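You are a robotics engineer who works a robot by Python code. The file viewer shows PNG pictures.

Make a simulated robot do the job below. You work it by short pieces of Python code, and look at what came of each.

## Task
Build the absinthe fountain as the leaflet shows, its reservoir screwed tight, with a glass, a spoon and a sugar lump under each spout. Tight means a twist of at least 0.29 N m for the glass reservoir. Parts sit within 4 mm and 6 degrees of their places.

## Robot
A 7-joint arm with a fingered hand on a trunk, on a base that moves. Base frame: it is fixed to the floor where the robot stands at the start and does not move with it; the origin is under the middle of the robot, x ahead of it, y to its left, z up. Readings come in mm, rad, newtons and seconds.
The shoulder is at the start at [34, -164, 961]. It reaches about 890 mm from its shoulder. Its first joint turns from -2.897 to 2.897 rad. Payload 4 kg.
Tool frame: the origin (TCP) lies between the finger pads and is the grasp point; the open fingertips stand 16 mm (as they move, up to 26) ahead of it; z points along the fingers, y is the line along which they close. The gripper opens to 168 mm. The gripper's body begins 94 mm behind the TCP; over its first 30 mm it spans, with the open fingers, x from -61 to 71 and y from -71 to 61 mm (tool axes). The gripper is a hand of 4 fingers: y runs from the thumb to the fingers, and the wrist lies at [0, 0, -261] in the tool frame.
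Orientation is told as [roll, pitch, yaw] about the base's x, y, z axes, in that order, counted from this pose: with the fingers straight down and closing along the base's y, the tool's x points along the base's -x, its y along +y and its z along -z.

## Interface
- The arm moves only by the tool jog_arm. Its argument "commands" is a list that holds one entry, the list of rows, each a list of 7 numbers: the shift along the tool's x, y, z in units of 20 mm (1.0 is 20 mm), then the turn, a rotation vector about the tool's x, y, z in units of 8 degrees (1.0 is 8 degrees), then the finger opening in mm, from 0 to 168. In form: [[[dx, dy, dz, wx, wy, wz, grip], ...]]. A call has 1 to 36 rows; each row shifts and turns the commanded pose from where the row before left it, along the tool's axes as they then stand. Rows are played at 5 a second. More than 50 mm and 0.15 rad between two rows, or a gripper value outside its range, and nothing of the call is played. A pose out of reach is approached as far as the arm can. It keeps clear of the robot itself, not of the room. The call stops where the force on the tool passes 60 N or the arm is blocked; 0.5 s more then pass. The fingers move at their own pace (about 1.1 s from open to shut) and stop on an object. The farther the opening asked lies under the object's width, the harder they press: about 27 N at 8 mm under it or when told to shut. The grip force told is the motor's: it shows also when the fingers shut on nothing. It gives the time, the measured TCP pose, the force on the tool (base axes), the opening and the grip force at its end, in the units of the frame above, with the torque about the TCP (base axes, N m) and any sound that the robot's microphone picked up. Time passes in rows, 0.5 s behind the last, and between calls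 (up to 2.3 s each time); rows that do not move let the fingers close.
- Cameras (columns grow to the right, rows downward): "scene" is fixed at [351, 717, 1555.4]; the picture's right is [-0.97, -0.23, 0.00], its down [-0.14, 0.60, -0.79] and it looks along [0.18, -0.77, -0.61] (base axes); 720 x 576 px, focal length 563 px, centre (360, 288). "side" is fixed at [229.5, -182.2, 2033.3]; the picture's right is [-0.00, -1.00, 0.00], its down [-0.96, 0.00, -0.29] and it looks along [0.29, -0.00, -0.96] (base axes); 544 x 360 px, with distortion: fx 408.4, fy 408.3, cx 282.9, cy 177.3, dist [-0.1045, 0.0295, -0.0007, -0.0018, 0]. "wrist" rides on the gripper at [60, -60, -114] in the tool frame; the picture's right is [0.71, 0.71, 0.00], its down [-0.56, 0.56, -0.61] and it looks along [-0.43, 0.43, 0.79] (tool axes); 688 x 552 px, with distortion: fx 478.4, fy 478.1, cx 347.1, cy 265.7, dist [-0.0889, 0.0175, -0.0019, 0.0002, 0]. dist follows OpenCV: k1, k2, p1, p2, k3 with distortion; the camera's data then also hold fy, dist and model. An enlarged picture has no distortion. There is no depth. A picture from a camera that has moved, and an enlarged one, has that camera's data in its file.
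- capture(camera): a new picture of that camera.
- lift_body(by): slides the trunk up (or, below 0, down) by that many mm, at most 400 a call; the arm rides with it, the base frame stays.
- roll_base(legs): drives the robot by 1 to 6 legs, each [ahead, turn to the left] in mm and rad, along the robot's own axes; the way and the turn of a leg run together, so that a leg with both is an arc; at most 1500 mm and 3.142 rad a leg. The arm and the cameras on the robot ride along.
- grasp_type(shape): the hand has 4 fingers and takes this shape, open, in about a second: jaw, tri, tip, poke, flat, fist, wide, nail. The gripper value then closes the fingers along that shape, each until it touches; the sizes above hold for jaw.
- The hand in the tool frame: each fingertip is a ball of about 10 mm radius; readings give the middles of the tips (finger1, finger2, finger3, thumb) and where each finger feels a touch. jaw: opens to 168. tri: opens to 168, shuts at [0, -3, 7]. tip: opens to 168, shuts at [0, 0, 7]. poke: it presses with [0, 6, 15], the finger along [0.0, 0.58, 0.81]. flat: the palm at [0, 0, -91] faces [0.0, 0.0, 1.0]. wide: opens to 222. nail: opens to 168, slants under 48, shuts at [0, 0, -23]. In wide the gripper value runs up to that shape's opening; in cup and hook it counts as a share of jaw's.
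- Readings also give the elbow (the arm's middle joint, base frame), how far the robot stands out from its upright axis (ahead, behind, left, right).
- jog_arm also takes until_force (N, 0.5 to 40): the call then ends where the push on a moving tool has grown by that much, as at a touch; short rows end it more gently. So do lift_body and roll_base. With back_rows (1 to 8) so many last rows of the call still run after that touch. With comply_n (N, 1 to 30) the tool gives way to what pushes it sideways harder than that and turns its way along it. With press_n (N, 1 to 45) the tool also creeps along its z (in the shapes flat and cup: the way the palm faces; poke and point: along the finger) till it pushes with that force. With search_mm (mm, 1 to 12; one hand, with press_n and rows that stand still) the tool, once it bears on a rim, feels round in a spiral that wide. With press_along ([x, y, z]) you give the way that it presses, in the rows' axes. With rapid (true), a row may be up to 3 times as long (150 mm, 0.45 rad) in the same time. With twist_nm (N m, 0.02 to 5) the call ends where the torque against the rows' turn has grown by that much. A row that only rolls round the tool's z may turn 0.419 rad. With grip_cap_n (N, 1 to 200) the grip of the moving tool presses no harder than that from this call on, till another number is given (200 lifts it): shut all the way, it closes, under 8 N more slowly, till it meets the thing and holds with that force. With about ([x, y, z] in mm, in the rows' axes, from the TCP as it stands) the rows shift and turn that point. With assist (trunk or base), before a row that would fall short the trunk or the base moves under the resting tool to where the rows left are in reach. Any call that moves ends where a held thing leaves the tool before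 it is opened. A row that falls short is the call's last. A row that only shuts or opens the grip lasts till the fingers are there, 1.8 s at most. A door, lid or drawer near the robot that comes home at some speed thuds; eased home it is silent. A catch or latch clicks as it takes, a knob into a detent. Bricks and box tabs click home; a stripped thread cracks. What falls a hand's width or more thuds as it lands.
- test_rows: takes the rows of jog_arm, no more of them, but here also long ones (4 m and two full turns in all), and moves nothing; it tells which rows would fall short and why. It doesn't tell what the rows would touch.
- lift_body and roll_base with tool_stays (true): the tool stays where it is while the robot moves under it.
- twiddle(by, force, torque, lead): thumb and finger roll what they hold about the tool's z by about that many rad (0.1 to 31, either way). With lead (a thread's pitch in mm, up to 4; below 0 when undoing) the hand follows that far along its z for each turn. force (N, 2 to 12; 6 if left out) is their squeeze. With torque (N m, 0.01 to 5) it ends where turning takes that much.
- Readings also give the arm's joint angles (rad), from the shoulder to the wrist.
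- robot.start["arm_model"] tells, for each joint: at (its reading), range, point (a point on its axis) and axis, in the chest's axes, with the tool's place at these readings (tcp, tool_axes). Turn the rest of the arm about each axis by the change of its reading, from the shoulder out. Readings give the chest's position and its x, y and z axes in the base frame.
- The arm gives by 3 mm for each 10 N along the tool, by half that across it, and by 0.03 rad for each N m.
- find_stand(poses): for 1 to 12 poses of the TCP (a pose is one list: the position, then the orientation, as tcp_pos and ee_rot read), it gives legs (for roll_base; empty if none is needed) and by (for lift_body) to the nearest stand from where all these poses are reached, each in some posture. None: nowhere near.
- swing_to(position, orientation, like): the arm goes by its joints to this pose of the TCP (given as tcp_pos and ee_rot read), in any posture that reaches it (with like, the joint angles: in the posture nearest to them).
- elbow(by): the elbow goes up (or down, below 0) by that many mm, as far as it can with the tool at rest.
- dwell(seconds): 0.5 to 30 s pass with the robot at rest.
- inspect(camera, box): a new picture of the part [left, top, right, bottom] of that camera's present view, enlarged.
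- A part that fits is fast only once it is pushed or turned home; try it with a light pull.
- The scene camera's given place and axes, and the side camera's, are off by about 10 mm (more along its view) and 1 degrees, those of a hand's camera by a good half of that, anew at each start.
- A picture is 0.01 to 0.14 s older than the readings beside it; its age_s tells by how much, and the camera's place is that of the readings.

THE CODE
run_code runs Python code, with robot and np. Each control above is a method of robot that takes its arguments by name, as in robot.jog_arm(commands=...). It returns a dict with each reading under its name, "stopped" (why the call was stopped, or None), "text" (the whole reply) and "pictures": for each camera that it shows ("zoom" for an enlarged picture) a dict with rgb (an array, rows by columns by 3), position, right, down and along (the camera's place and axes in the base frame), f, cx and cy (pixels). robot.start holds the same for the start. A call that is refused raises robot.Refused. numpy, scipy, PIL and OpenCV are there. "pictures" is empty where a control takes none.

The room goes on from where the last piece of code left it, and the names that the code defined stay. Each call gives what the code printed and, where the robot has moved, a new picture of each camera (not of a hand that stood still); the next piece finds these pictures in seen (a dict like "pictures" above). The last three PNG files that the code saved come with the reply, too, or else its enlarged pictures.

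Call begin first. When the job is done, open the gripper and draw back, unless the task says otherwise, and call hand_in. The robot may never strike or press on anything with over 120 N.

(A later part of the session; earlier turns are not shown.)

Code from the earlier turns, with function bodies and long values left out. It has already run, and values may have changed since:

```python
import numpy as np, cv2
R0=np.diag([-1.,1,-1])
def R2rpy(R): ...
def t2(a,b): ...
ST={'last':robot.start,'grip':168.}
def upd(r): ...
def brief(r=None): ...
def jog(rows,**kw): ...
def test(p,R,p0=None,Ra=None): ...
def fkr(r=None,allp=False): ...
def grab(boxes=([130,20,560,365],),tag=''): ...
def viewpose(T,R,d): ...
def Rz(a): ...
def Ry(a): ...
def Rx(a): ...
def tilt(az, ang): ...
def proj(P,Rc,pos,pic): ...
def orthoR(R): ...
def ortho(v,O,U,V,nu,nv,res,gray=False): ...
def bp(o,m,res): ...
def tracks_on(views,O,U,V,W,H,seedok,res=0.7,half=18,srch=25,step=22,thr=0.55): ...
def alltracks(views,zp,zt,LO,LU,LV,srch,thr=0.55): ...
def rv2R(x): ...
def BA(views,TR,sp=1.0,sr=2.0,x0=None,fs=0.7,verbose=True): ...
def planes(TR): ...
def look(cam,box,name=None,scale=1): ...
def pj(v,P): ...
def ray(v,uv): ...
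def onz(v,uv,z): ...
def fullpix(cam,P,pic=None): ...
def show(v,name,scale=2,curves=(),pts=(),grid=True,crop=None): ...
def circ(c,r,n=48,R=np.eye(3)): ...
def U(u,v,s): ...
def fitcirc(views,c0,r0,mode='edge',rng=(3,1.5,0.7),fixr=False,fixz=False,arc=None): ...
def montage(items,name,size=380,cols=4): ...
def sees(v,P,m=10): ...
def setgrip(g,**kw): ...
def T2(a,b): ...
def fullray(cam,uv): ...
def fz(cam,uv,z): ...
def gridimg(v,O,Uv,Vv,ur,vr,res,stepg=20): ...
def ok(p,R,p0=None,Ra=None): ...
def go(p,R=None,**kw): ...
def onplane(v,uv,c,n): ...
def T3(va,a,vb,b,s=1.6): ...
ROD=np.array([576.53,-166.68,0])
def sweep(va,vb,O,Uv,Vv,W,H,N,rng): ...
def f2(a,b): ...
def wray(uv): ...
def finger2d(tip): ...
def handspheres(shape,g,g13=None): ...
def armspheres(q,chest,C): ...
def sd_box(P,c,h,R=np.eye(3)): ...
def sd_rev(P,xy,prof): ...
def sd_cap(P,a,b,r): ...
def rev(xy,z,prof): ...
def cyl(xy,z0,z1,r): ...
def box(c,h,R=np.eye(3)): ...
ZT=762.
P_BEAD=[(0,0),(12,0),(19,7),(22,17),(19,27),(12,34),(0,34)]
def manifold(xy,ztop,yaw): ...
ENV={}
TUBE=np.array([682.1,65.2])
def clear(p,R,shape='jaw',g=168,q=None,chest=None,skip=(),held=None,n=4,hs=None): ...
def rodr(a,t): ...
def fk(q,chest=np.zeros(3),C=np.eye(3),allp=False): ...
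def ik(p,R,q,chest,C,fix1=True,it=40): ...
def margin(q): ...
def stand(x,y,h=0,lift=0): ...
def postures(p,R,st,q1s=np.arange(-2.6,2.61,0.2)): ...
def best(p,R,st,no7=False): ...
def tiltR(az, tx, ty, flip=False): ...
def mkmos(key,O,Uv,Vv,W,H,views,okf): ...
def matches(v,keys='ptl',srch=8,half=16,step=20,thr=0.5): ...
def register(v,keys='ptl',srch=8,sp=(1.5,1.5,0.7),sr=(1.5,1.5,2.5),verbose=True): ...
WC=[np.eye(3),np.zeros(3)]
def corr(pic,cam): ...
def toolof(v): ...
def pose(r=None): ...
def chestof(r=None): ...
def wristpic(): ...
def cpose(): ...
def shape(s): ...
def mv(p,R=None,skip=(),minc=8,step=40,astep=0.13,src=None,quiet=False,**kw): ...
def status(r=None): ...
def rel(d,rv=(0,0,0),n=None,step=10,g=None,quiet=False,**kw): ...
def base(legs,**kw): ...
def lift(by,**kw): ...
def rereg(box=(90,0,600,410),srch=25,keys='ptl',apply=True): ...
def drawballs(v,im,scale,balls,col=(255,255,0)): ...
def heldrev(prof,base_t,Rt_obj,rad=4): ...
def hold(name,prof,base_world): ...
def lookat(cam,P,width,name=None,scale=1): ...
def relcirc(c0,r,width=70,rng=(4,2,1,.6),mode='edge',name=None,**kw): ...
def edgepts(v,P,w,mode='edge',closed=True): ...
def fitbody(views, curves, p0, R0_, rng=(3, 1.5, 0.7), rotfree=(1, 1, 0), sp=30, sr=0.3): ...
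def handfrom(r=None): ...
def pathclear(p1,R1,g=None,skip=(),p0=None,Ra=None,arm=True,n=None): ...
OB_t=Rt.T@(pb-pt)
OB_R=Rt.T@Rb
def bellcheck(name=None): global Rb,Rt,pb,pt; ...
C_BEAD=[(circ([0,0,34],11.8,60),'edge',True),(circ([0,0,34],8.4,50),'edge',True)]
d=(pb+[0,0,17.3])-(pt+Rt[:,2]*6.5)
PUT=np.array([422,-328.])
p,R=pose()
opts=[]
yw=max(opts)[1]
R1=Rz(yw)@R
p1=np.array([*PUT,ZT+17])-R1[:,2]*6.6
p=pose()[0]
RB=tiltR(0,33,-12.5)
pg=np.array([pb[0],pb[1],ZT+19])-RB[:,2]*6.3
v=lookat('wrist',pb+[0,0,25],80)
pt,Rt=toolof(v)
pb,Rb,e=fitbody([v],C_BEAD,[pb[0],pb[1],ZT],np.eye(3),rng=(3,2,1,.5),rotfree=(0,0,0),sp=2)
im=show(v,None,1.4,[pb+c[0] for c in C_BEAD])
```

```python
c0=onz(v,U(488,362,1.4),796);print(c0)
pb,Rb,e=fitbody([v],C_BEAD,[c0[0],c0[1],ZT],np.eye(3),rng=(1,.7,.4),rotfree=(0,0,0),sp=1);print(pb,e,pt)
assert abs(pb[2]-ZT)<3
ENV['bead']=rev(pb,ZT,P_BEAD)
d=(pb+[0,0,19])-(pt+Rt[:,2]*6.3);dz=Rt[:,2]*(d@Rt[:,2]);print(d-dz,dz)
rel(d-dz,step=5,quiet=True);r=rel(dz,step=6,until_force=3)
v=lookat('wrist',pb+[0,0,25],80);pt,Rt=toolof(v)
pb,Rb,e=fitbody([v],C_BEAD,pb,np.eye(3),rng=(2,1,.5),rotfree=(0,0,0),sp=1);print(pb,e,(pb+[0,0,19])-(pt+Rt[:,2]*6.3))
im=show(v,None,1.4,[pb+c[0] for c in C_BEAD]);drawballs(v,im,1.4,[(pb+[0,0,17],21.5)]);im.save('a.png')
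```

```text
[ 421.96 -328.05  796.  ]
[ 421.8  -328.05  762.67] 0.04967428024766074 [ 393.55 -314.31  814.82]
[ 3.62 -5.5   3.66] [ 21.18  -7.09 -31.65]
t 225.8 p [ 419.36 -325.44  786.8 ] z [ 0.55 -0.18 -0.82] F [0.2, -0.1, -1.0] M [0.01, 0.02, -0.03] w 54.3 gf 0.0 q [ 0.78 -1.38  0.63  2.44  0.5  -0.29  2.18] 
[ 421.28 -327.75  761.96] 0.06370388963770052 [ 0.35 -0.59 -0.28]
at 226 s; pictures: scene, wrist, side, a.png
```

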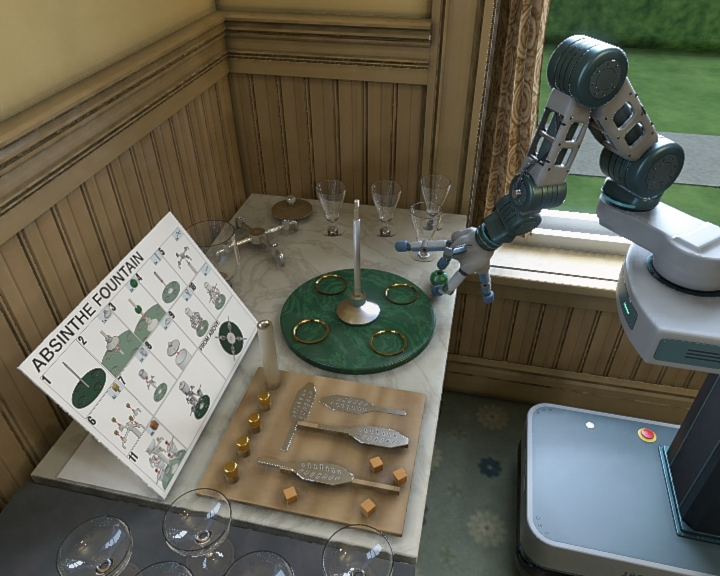

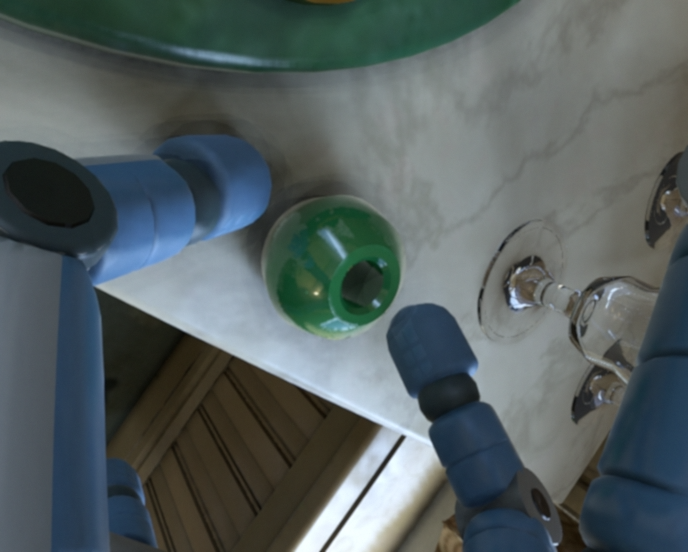

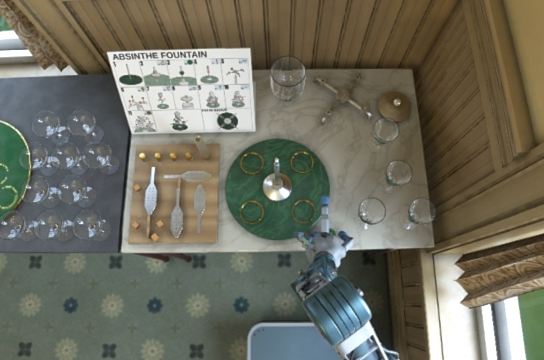

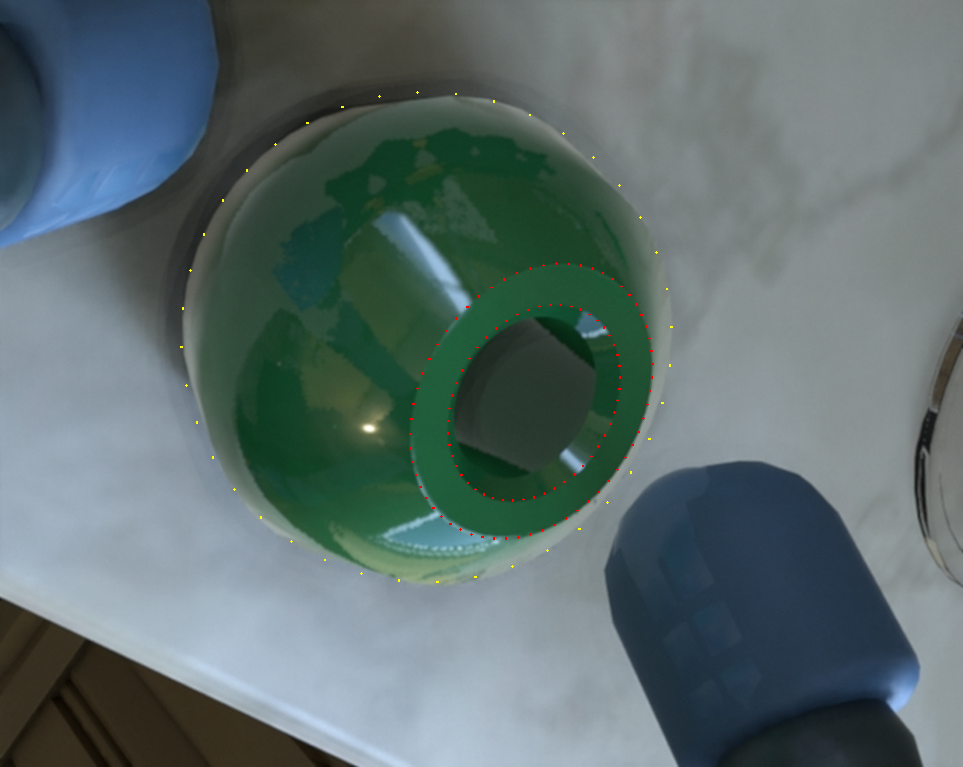

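```python
setgrip(0,grip_cap_n=12);status()
rel([0,0,12],step=4);r=upd(robot.dwell(seconds=0.6));status();print(r['fingertips'])
def beadcheck(name=None,reg=False):
    global pb,Rb,pt,Rt,OB_t,OB_R
    v=look('wrist',[235,180,435,340])
    if reg:
        v0=look('wrist',[60,0,640,465]);register(v0,'pt',8);v['R']=v0['R'];v['p']=v0['p']
    pt,Rt=toolof(v)
    pb,Rb,e=fitbody([v],C_BEAD,pt+Rt@OB_t,Rt@OB_R,rng=(2.5,1.5,1,.5,.4),sp=2);OB_t=Rt.T@(pb-pt);OB_R=Rt.T@Rb
    print('bead',pb,np.degrees(Rb[:2,2]),e,Rt.T@(pb+Rb[:,2]*17-pt))
    if name: im=show(v,None,1.3,[pb+c[0]@Rb.T for c in C_BEAD]);drawballs(v,im,1.3,[(pb+Rb[:,2]*17,21.5)]);im.save(name)
OB_t=Rt.T@(pb-pt);OB_R=Rt.T
beadcheck('a.png')
```

```text
t 227.3 p [ 419.26 -325.34  786.9 ] z [ 0.55 -0.18 -0.82] F [-0.08, 0.12, -0.02] M [-0.04, 0.03, -0.01] w 38.4 gf 12.1 q [ 0.78 -1.38  0.63  2.44  0.5  -0.29  2.18] 
    touch : [None, [0.3, 22.7, 6.4], None, [1.7, -19.8, 7.0]]
t 228.3 p [ 419.66 -324.94  798.6 ] z [ 0.55 -0.18 -0.82] F [-0.5, 0.3, -0.9] M [0.02, -0.01, -0.01] w 38.4 gf 11.5 q [ 0.78 -1.38  0.58  2.46  0.5  -0.26  2.15] 
    touch : [None, [0.2, 23.3, 7.5], None, [1.3, -20.3, 6.2]]
t 228.9 p [ 419.86 -324.84  798.4 ] z [ 0.55 -0.18 -0.82] F [0.12, 0.03, -0.42] M [-0.03, 0.0, 0.01] w 38.4 gf 12.0 q [ 0.78 -1.38  0.58  2.46  0.5  -0.26  2.16] 
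    touch : [None, [0.3, 23.7, 7.0], None, [0.5, -20.0, 7.6]]
[[105.4, 0.9, 1.8], [-0.6, 28.9, 5.8], [-97.7, 0.0, 4.6], [-0.3, -25.6, 5.8]]
bead [ 423.28 -326.24  773.54] [-0.08 -1.29] 0.06010343383672796 [-1.01  0.74  8.17]
at 229 s; pictures: scene, wrist, side, a.png
```

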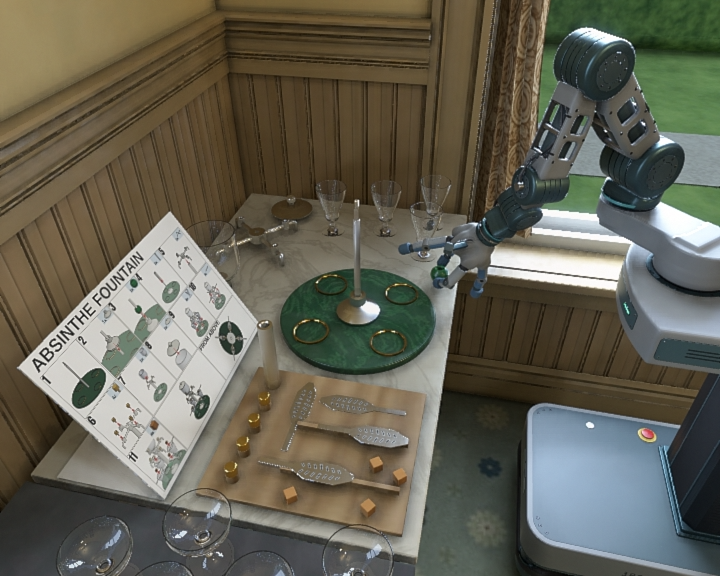

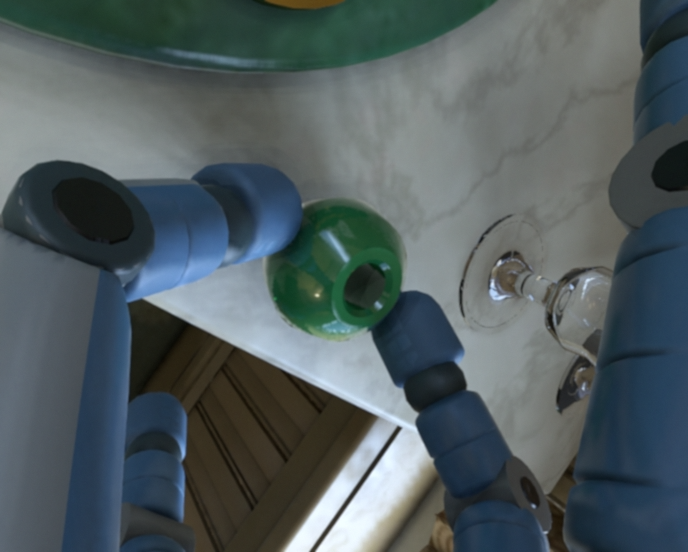

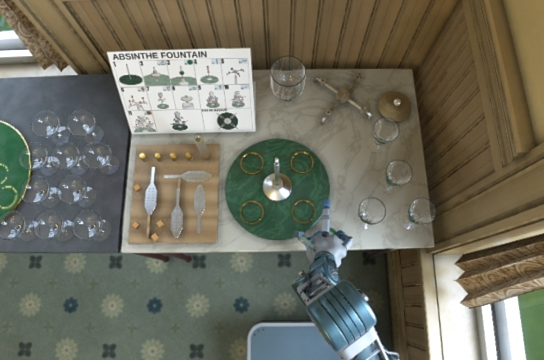

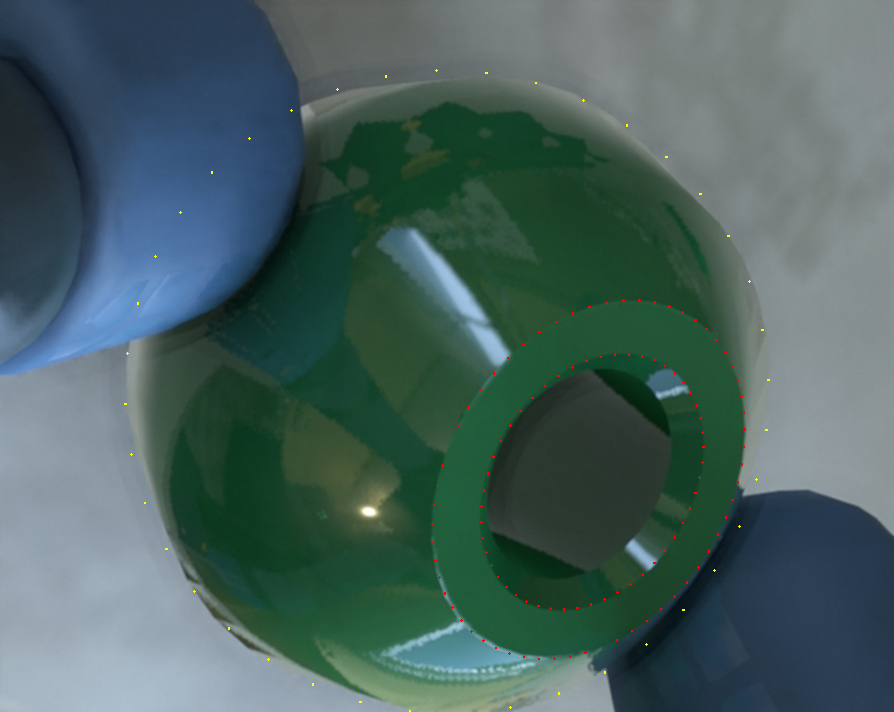

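```python
ST['held']=heldrev(P_BEAD,OB_t,OB_R);ENV.pop('bead',None)
RB2=Rz(6)@Rx(-0.7)@RB
p=pose()[0]
mv([p[0],p[1],1090],RB2,step=30,minc=5)
tgt=np.array([*ROD[:2],1060])-RB2@OB_t
mv(tgt+[0,0,6],RB2,step=25,minc=5)
beadcheck('b.png',reg=True)
vc=lookat('scene',[*ROD[:2],1065],130)
show(vc,'a.png',1.4,[pb+c[0]@Rb.T for c in C_BEAD]+[np.array([[*ROD[:2],z] for z in range(1000,1120,3)])])
```

```text
t 231.4 p [ 419.86 -324.04 1090.5 ] z [ 0.56 -0.13 -0.82] F [0.5, -0.5, -0.8] M [0.01, 0.02, 0.0] w 38.2 gf 12.2 q [ 0.93 -1.55 -0.2   2.09  0.62  0.71  1.49] 
    touch : [None, [-0.2, 21.8, 6.4], None, [0.8, -20.4, 6.9]]
   clr [(23.8, 'table', 'held', 0.04), (32.0, 'plate', 'tht', 0.04)]
t 233.7 p [ 572.87 -166.55 1089.1 ] z [ 0.56 -0.13 -0.82] F [-0.8, 0.6, -0.3] M [0.03, 0.0, 0.02] w 38.2 gf 11.7 q [ 0.46 -1.14  0.35  1.47  0.7   0.79  1.44] 
    touch : [None, [0.0, 21.4, 5.4], None, [1.2, -20.2, 7.3]]
   clr [(14.0, 'rod', 'held', 1.0), (177.4, 'glass2', 'f3t', 0.11)]
reg [ 0.28 -1.23 -0.47 -1.01  1.39 -0.86] {'p': (26, 39), 't': (120, 184)} med 0.32
bead [ 576.49 -168.38 1065.24] [0.31 0.33] 0.04090047410612012 [-0.59  0.09  8.1 ]
at 234 s; pictures: scene, wrist, side, b.png, a.png
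```

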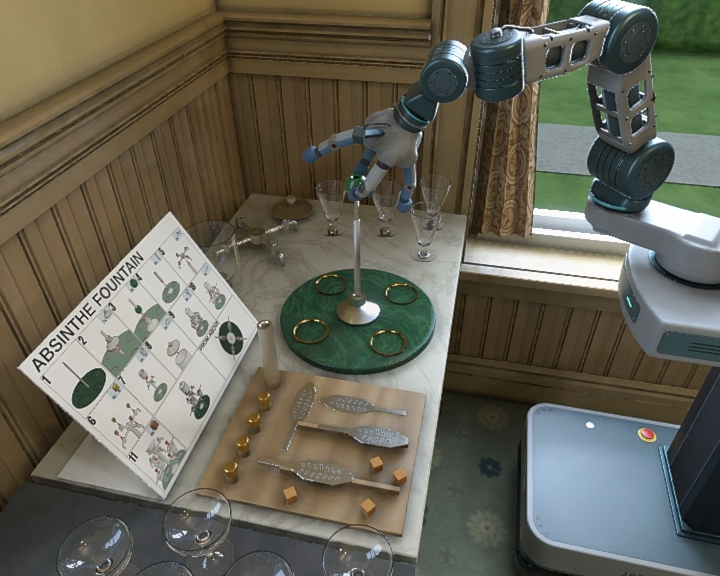

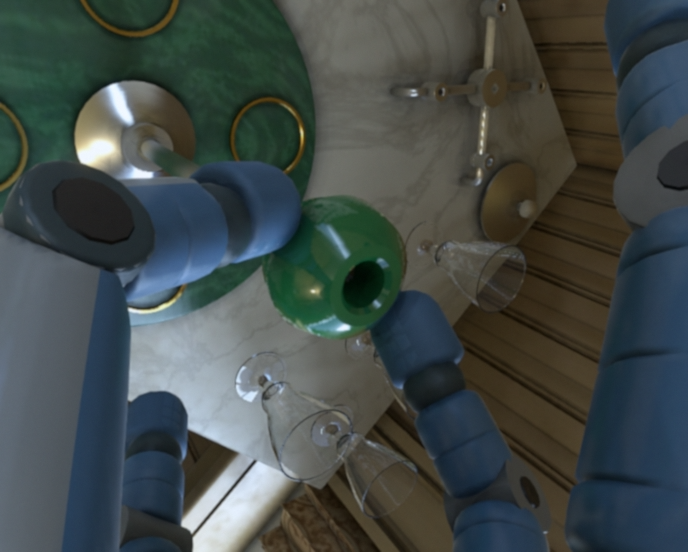

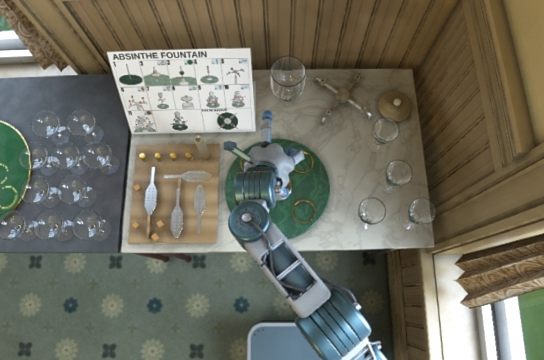

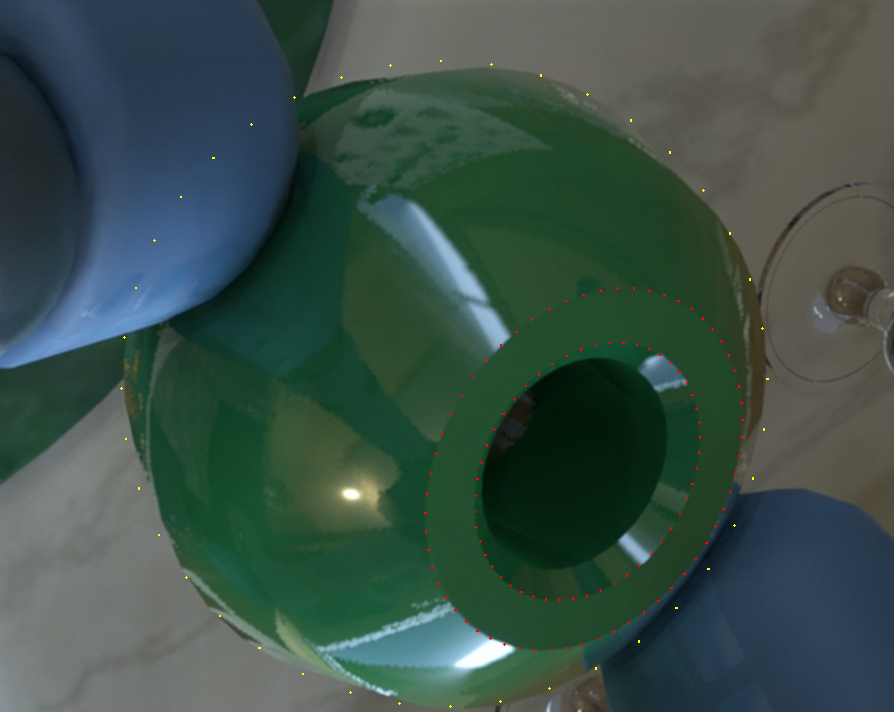

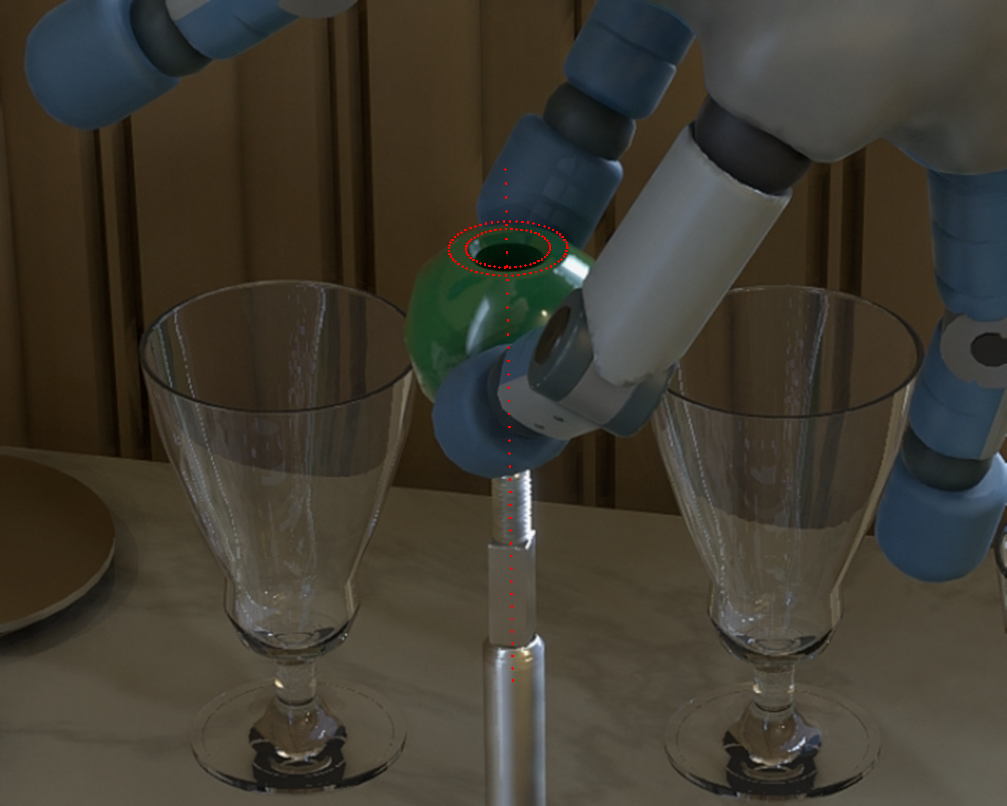

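```python
rel([0.1,1.4,-5],n=1,quiet=True)
r=rel([0,0,-45],step=5,until_force=4)
if not r['stopped']: r=rel([0,0,-45],step=5,until_force=4)
beadcheck('a.png')
```

```text
t 236.6 p [ 573.57 -165.35 1039.9 ] z [ 0.56 -0.13 -0.82] F [1.2, -0.1, -1.0] M [0.01, 0.02, 0.02] w 38.2 gf 12.1 q [ 0.52 -1.19  0.41  1.57  0.61  0.66  1.57] 
    touch : [None, [-0.1, 21.7, 5.6], None, [0.6, -20.1, 6.7]]
t 238.8 p [ 574.07 -165.95  994.7 ] z [ 0.56 -0.13 -0.82] F [-0.4, 0.7, -0.8] M [0.0, 0.02, 0.0] w 38.2 gf 11.8 q [ 0.54 -1.21  0.47  1.64  0.56  0.55  1.65] 
    touch : [None, [-0.3, 21.9, 6.2], None, [0.1, -19.9, 7.5]]
bead [ 575.3  -166.51  971.32] [ 0.82 -0.07] 0.04588202576672575 [-0.61 -0.2   8.07]
at 239 s; pictures: scene, wrist, side, a.png
```

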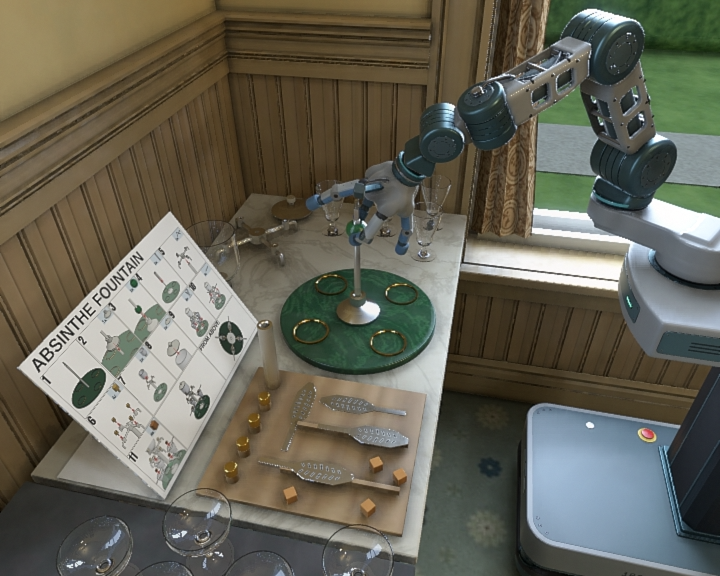

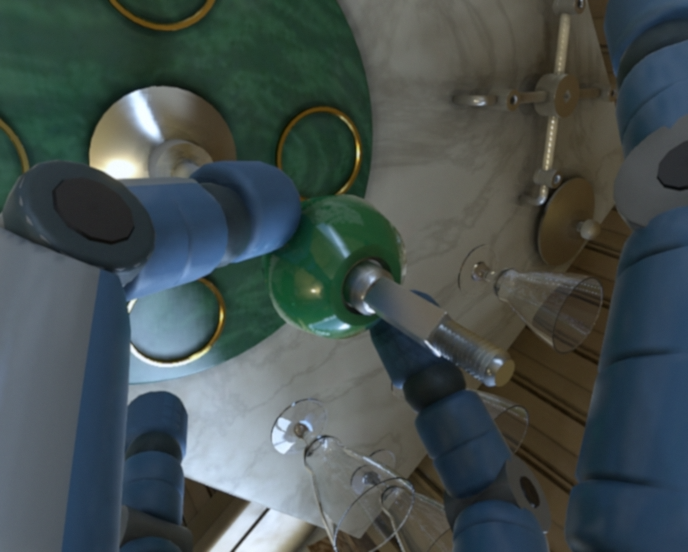

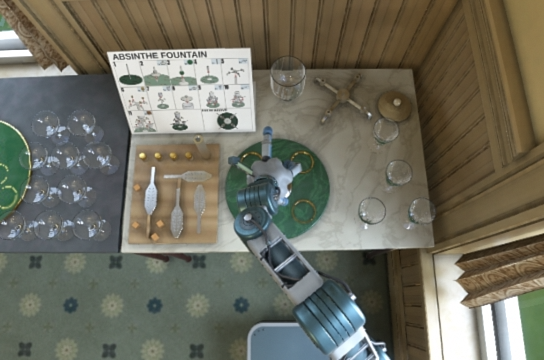

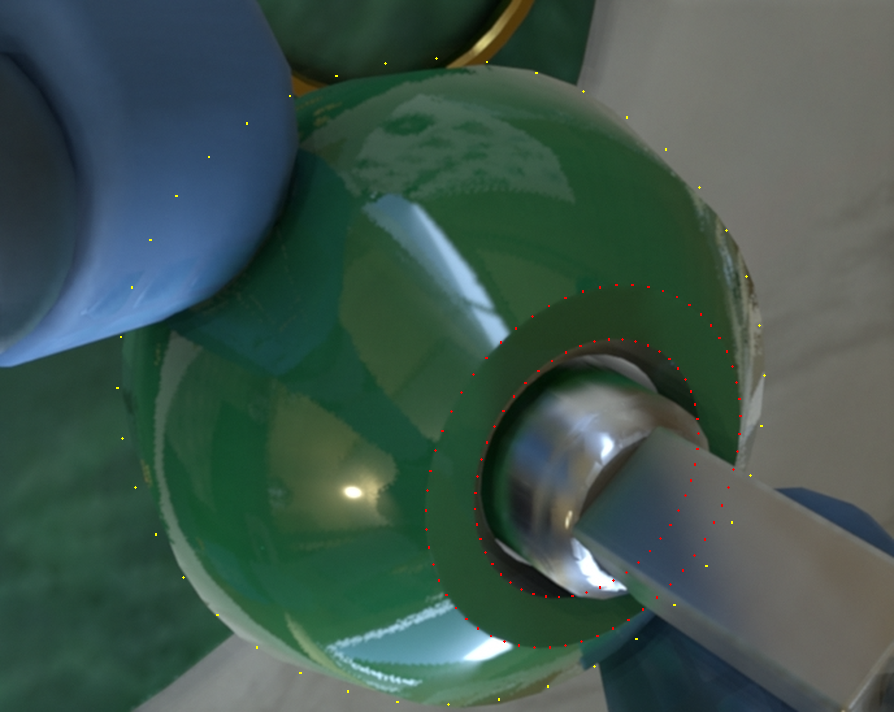

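```python
print(pathclear(pose()[0]-[0,0,143],pose()[1],skip=('rod','bell')))
r=rel([0.3,0,-70],step=5,until_force=5)
if not r['stopped']: r=rel([0.3,0,-65],step=5,until_force=5)
if not r['stopped']: r=rel([0,0,-12],step=1.5,until_force=3)
beadcheck()
```

```text
[(8.0, 'plate', 'f3t', 1.0), (24.0, 'table', 'f3t', 1.0), (149.3, 'board', 'thp', 1.0), (157.6, 'tube', 'cam', 1.0)]
t 242.4 p [ 572.57 -164.75  925.  ] z [ 0.56 -0.13 -0.82] F [-0.7, 0.3, -0.5] M [0.0, 0.0, 0.0] w 38.2 gf 12.0 q [ 0.59 -1.25  0.61  1.68  0.51  0.4   1.75] 
    touch : [None, [0.3, 22.1, 6.1], None, [1.9, -19.5, 7.0]]
t 245.6 p [ 575.27 -164.95  858.6 ] z [ 0.56 -0.13 -0.82] F [-0.4, 0.3, -0.8] M [0.0, 0.03, 0.01] w 38.2 gf 11.8 q [ 0.58 -1.24  0.76  1.69  0.48  0.26  1.83] 
    touch : [None, [-0.2, 22.4, 5.9], None, [1.4, -19.8, 7.2]]
t 247.7 p [ 575.17 -163.65  851.9 ] z [ 0.56 -0.13 -0.82] F [-0.2, -1.2, 1.6] M [-0.01, -0.04, 0.0] w 38.2 gf 11.8 q [ 0.57 -1.24  0.78  1.68  0.48  0.24  1.84] STOP: stopped in row 8: the force on the tool changed by as much as was asked; the commanded pose now lies on the row's line, as far along as the tool got
    touch : [None, [0.3, 22.0, 5.8], None, [0.6, -19.7, 7.1]]
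    stopped in row 8 : the force on the tool changed by as much as was asked; the commanded pose now lies on the row's line, as far along as the tool got
bead [ 576.53 -168.06  827.65] [-0.72  3.43] 0.10541469119087413 [-0.34  1.25  8.19]
at 248 s; pictures: scene, wrist, side, 364_zoom.png
```

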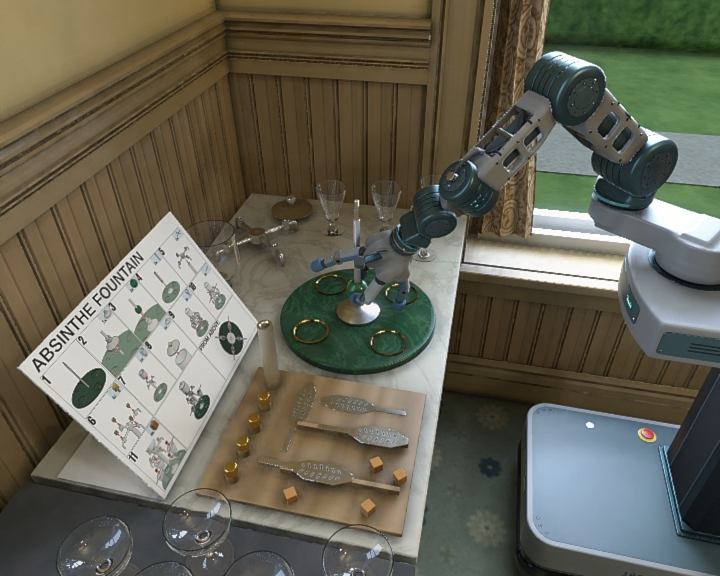

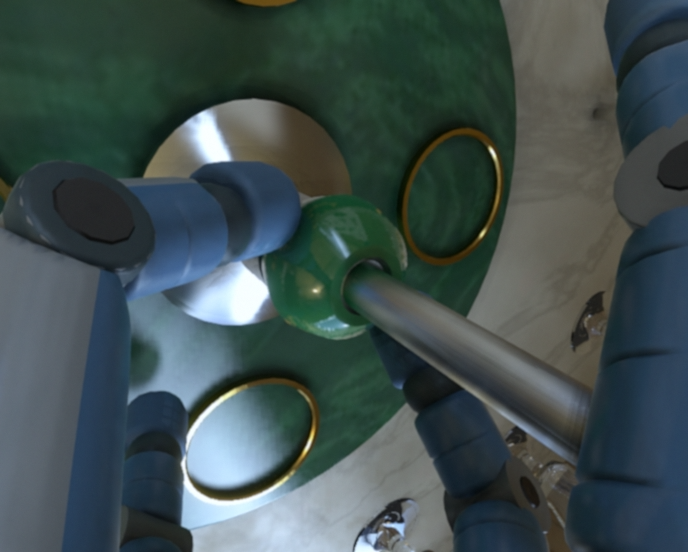

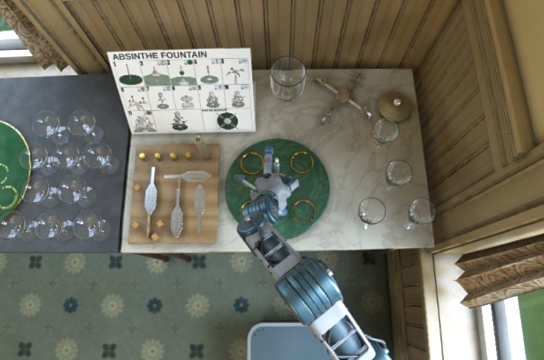

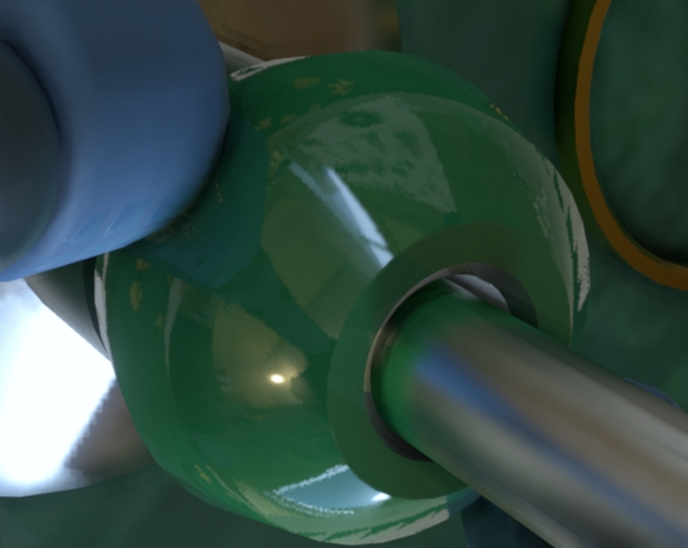

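```python
setgrip(66);ST['held']=None;ENV['bead']=rev(ROD,828,P_BEAD)
p,R=pose();u=np.array([np.cos(np.radians(6)),np.sin(np.radians(6)),0]);w=np.array([-u[1],u[0],0])
p1=p+w*4-u*12+[0,0,25];p2=p1+w*18-u*140+[0,0,60]
mv(p1,R,minc=3,step=10);mv(p2,R,minc=6,step=20)
vc=lookat('scene',[*ROD[:2],830],140);show(vc,'a.png',1.2,[circ([*ROD[:2],862],11.8),circ([*ROD[:2],786],46)])
mv([380,-120,1120],R,step=30)
RD3=Rz(-90)@R0
mv([330,0,1130],RD3)
shape('jaw');setgrip(50)
base([[290,0]])
status()
```

```text
t 250.3 p [ 562.26 -161.76  876.7 ] z [ 0.56 -0.13 -0.82] F [-0.3, 0.4, -0.5] M [0.01, -0.01, 0.02] w 67.1 gf 0.0 q [ 0.58 -1.27  0.69  1.73  0.5   0.28  1.84] 
   clr [(10.3, 'rod', 'f1p', 0.33), (10.9, 'bead', 'f2t', 0.33)]
t 252.4 p [ 420.76 -156.34  938.4 ] z [ 0.56 -0.13 -0.82] F [0.4, -0.1, -0.3] M [0.01, 0.04, 0.01] w 67.1 gf 0.0 q [ 0.63 -1.66  0.29  2.16  0.64  0.39  2.09] 
   clr [(13.4, 'rod', 'f1p', 0.08), (25.1, 'bead', 'tht', 0.08)]
t 254.3 p [ 379.04 -120.36 1118.9 ] z [ 0.56 -0.13 -0.82] F [0.1, 0.0, 0.2] M [0.02, 0.0, 0.01] w 67.0 gf 0.0 q [ 0.37 -1.68 -0.03  1.87  1.19  0.91  1.61] 
   clr [(60.1, 'rod', 'f1t', 0.06), (138.6, 'table', 'f3t', 0.06)]
t 257.5 p [ 330.47   -0.39 1130.9 ] z [ 0.  0. -1.] F [-0.4, -0.8, 0.6] M [-0.02, 0.04, 0.0] w 67.0 gf 0.1 q [-0.07 -0.92  0.11  1.46  0.64  1.57  0.35] 
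   clr [(183.4, 'rod', 'f1t', 0.05), (288.9, 'table', 'link1', 1.0)]
base [171.5, -267.0, 0.003] None [529.0, 263.0, 350.0, 267.0]
t 262.9 p [ 617.77    2.07 1130.1 ] z [ 0.  0. -1.] F [0.0, 0.0, 0.2] M [0.03, -0.03, 0.03] w 49.8 gf 0.0 q [-0.07 -0.92  0.11  1.46  0.64  1.57  0.35]
at 263 s; pictures: scene, wrist, side, a.png
```

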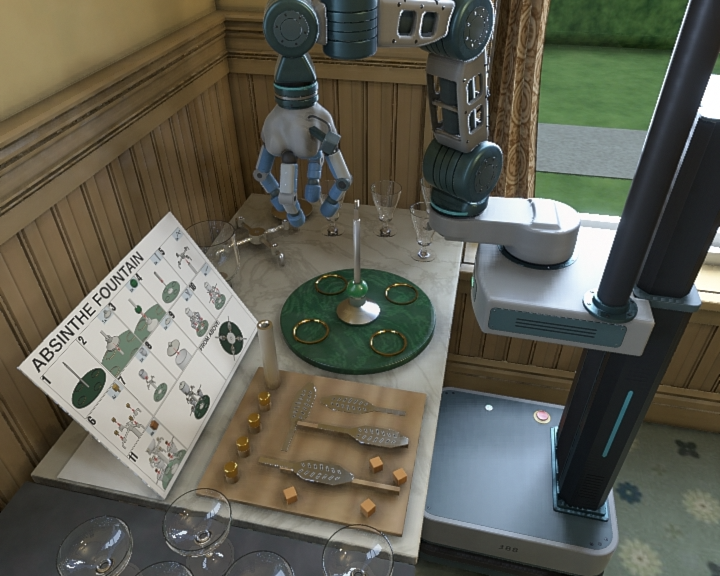

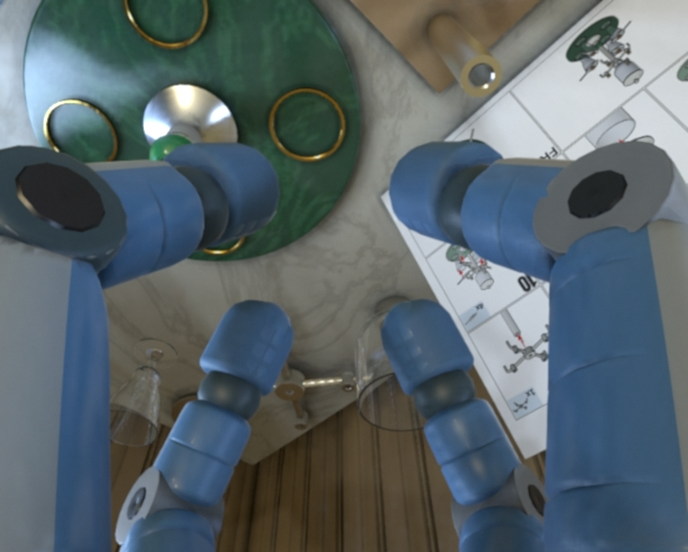

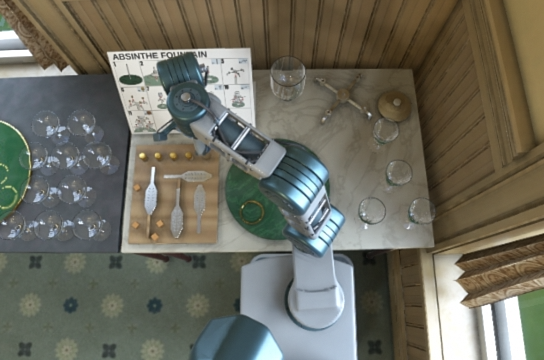

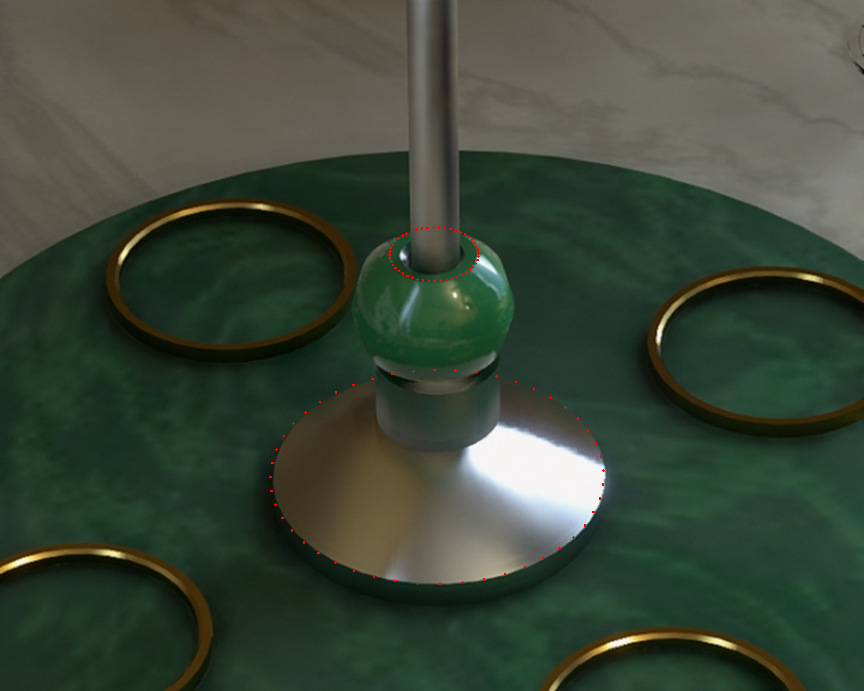

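```python
mv([*TUBE,1000],RD3)
v=rereg(box=(100,0,580,385),srch=12)
c,pt,Rt,e,v=relcirc([*TUBE,921.6],13.4,rng=(3,2,1,.6),name='a.png');print(c,pt,e)
for nm,p in [('tube',[*TUBE,893]),('over rod',[*ROD[:2],1182]),('down',[*ROD[:2],982])]:
    print(nm,[round(q[0],1) for q in postures(np.array(p,float),RD3,chestof())],best(np.array(p,float),RD3,chestof()))
```

```text
t 264.5 p [ 683.04   64.71 1000.4 ] z [ 0.  0. -1.] F [0.1, 0.4, -0.7] M [0.0, 0.02, 0.02] w 49.8 gf 0.0 q [ 0.41 -1.44  0.93  0.64  0.85  1.57  0.19] 
   clr [(63.4, 'tube', 'f3t', 1.0), (74.8, 'glass2', 'link1', 0.79)]
reg [-1.12  0.32 -0.51  0.14 -1.31  0.86] {'p': (13, 19), 't': (15, 18), 'l': (31, 32)} med 0.11
WC yaw mrad 1.4 shift at rod [-0.66  0.84  0.  ]
[682.23  65.35 922.4 ] [ 680.87   64.28 1000.11] 0.014664737224699503
tube [np.float64(-1.8), np.float64(-1.6), np.float64(-1.4), np.float64(-1.2), np.float64(-1.0), np.float64(-0.8), np.float64(-0.6), np.float64(-0.4), np.float64(-0.2), np.float64(0.0), np.float64(0.2), np.float64(0.4), np.float64(0.6)] (array([-1.4 ,  1.03,  0.69,  1.45, -0.  ,  1.01,  0.38]), np.float64(1.0))
over rod [np.float64(-2.0), np.float64(-1.8), np.float64(-1.6), np.float64(-1.4), np.float64(-1.2), np.float64(-1.0), np.float64(-0.8), np.float64(-0.6), np.float64(-0.4), np.float64(-0.2), np.float64(0.0), np.float64(0.2), np.float64(0.4), np.float64(0.6), np.float64(0.8), np.float64(1.0), np.float64(1.2), np.float64(1.4)] (array([ 0.6 , -1.34, -0.11,  1.52,  0.  ,  1.73,  0.75]), np.float64(0.28))
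down [np.float64(-2.2), np.float64(-2.0), np.float64(-1.8), np.float64(-1.6), np.float64(-1.4), np.float64(-1.2), np.float64(-1.0), np.float64(-0.8), np.float64(-0.6), np.float64(-0.4), np.float64(-0.2), np.float64(0.0), np.float64(0.2), np.float64(0.4), np.float64(0.6), np.float64(0.8), np.float64(1.0), np.float64(1.2), np.float64(1.4), np.float64(1.6)] (array([ 1.  , -1.75,  0.17,  1.9 , -0.  ,  1.07,  0.75]), np.float64(0.61))
at 265 s; pictures: scene, wrist, side, a.png
```

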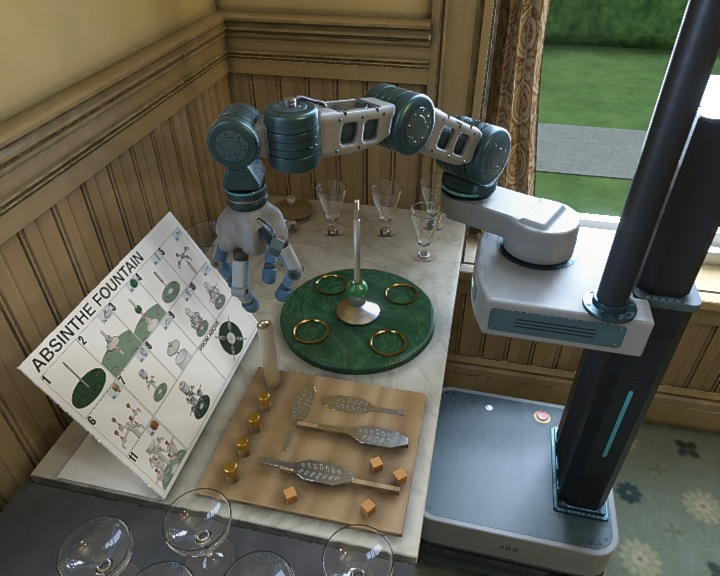

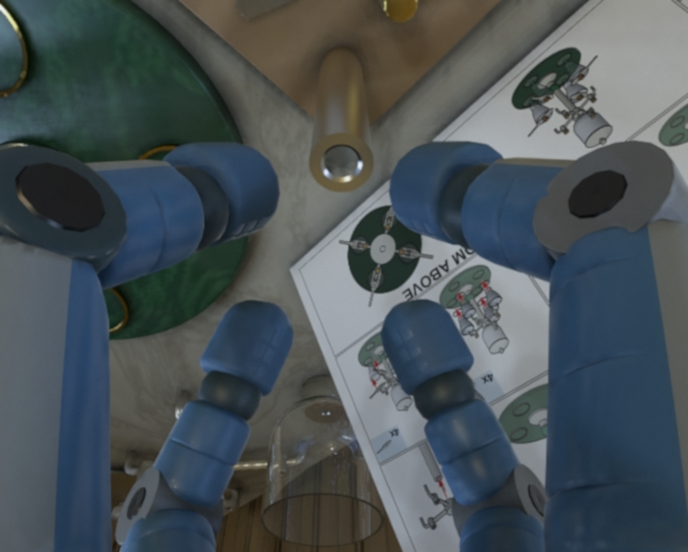

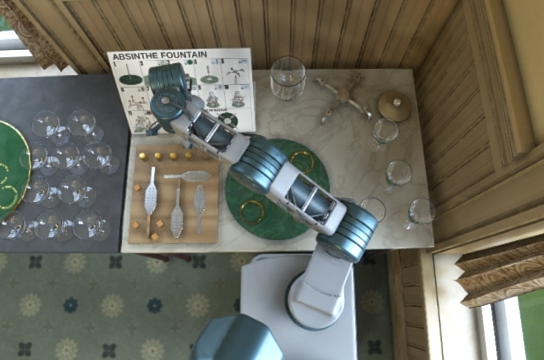

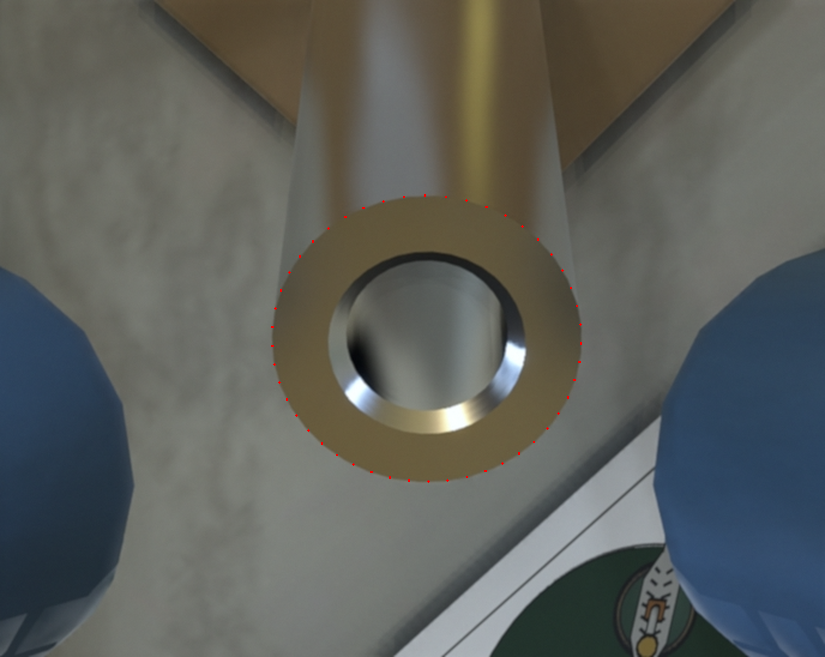

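```python
def swingclear(q1,n=30):
    q0=np.array(ST['last']['joint angles']);ch=chestof();hs=handfrom();worst={};dev=0
    for s in np.linspace(0,1,n):
        q=q0+(q1-q0)*s;p,R=fk(q,*ch)
        for d,k,l in clear(p,R,q=q,chest=ch,held=ST['held'],hs=hs,n=5):
            if k not in worst or d<worst[k][0]: worst[k]=(d,k,l,round(float(s),2))
    return sorted(worst.values())[:3]
def posture(p,R,q1,st=None):
    o=postures(np.array(p,float),R,st or chestof(),[q1]);return o[0] if o else None
def swing(p,R,q1,minc=40):
    p=np.array(p,float);q=posture(p,R,q1) if np.ndim(q1)==0 else q1
    c=swingclear(q);print('swing',q,c)
    if c[0][0]<minc: raise RuntimeError('swing clearance')
    r=upd(robot.swing_to(position=[float(x) for x in WC[0].T@(p-WC[1])],orientation=[float(x) for x in R2rpy(WC[0].T@R)],like=[float(x) for x in q]));status();return r
mv([660,60,1110],RD3)
swing([660,60,1110],RD3,-0.9)
```

```text
t 265.8 p [ 661.12   60.66 1109.  ] z [-0. -0. -1.] F [-0.1, 0.0, -0.4] M [0.0, 0.01, 0.01] w 49.8 gf 0.1 q [-0.13 -0.82  0.37  1.2   0.62  1.57  0.33] 
   clr [(74.6, 'tube', 'f3t', 0.1), (76.9, 'glass2', 'link1', 0.1)]
swing [-0.9   0.37  0.22  1.41 -0.    1.51  0.54] [(122.6, 'rod', 'shoulder', 0.21), (138.3, 'glass2', 'link1', 0.0), (150.6, 'plate', 'link1', 0.14)]
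t 268.3 p [ 659.62   61.36 1110.  ] z [ 0.  0. -1.] F [0.2, -0.3, 0.4] M [0.01, 0.01, 0.01] w 49.8 gf 0.1 q [-0.91  0.38  0.22  1.41  0.    1.51  0.53]
at 268 s; pictures: scene, wrist, side
```

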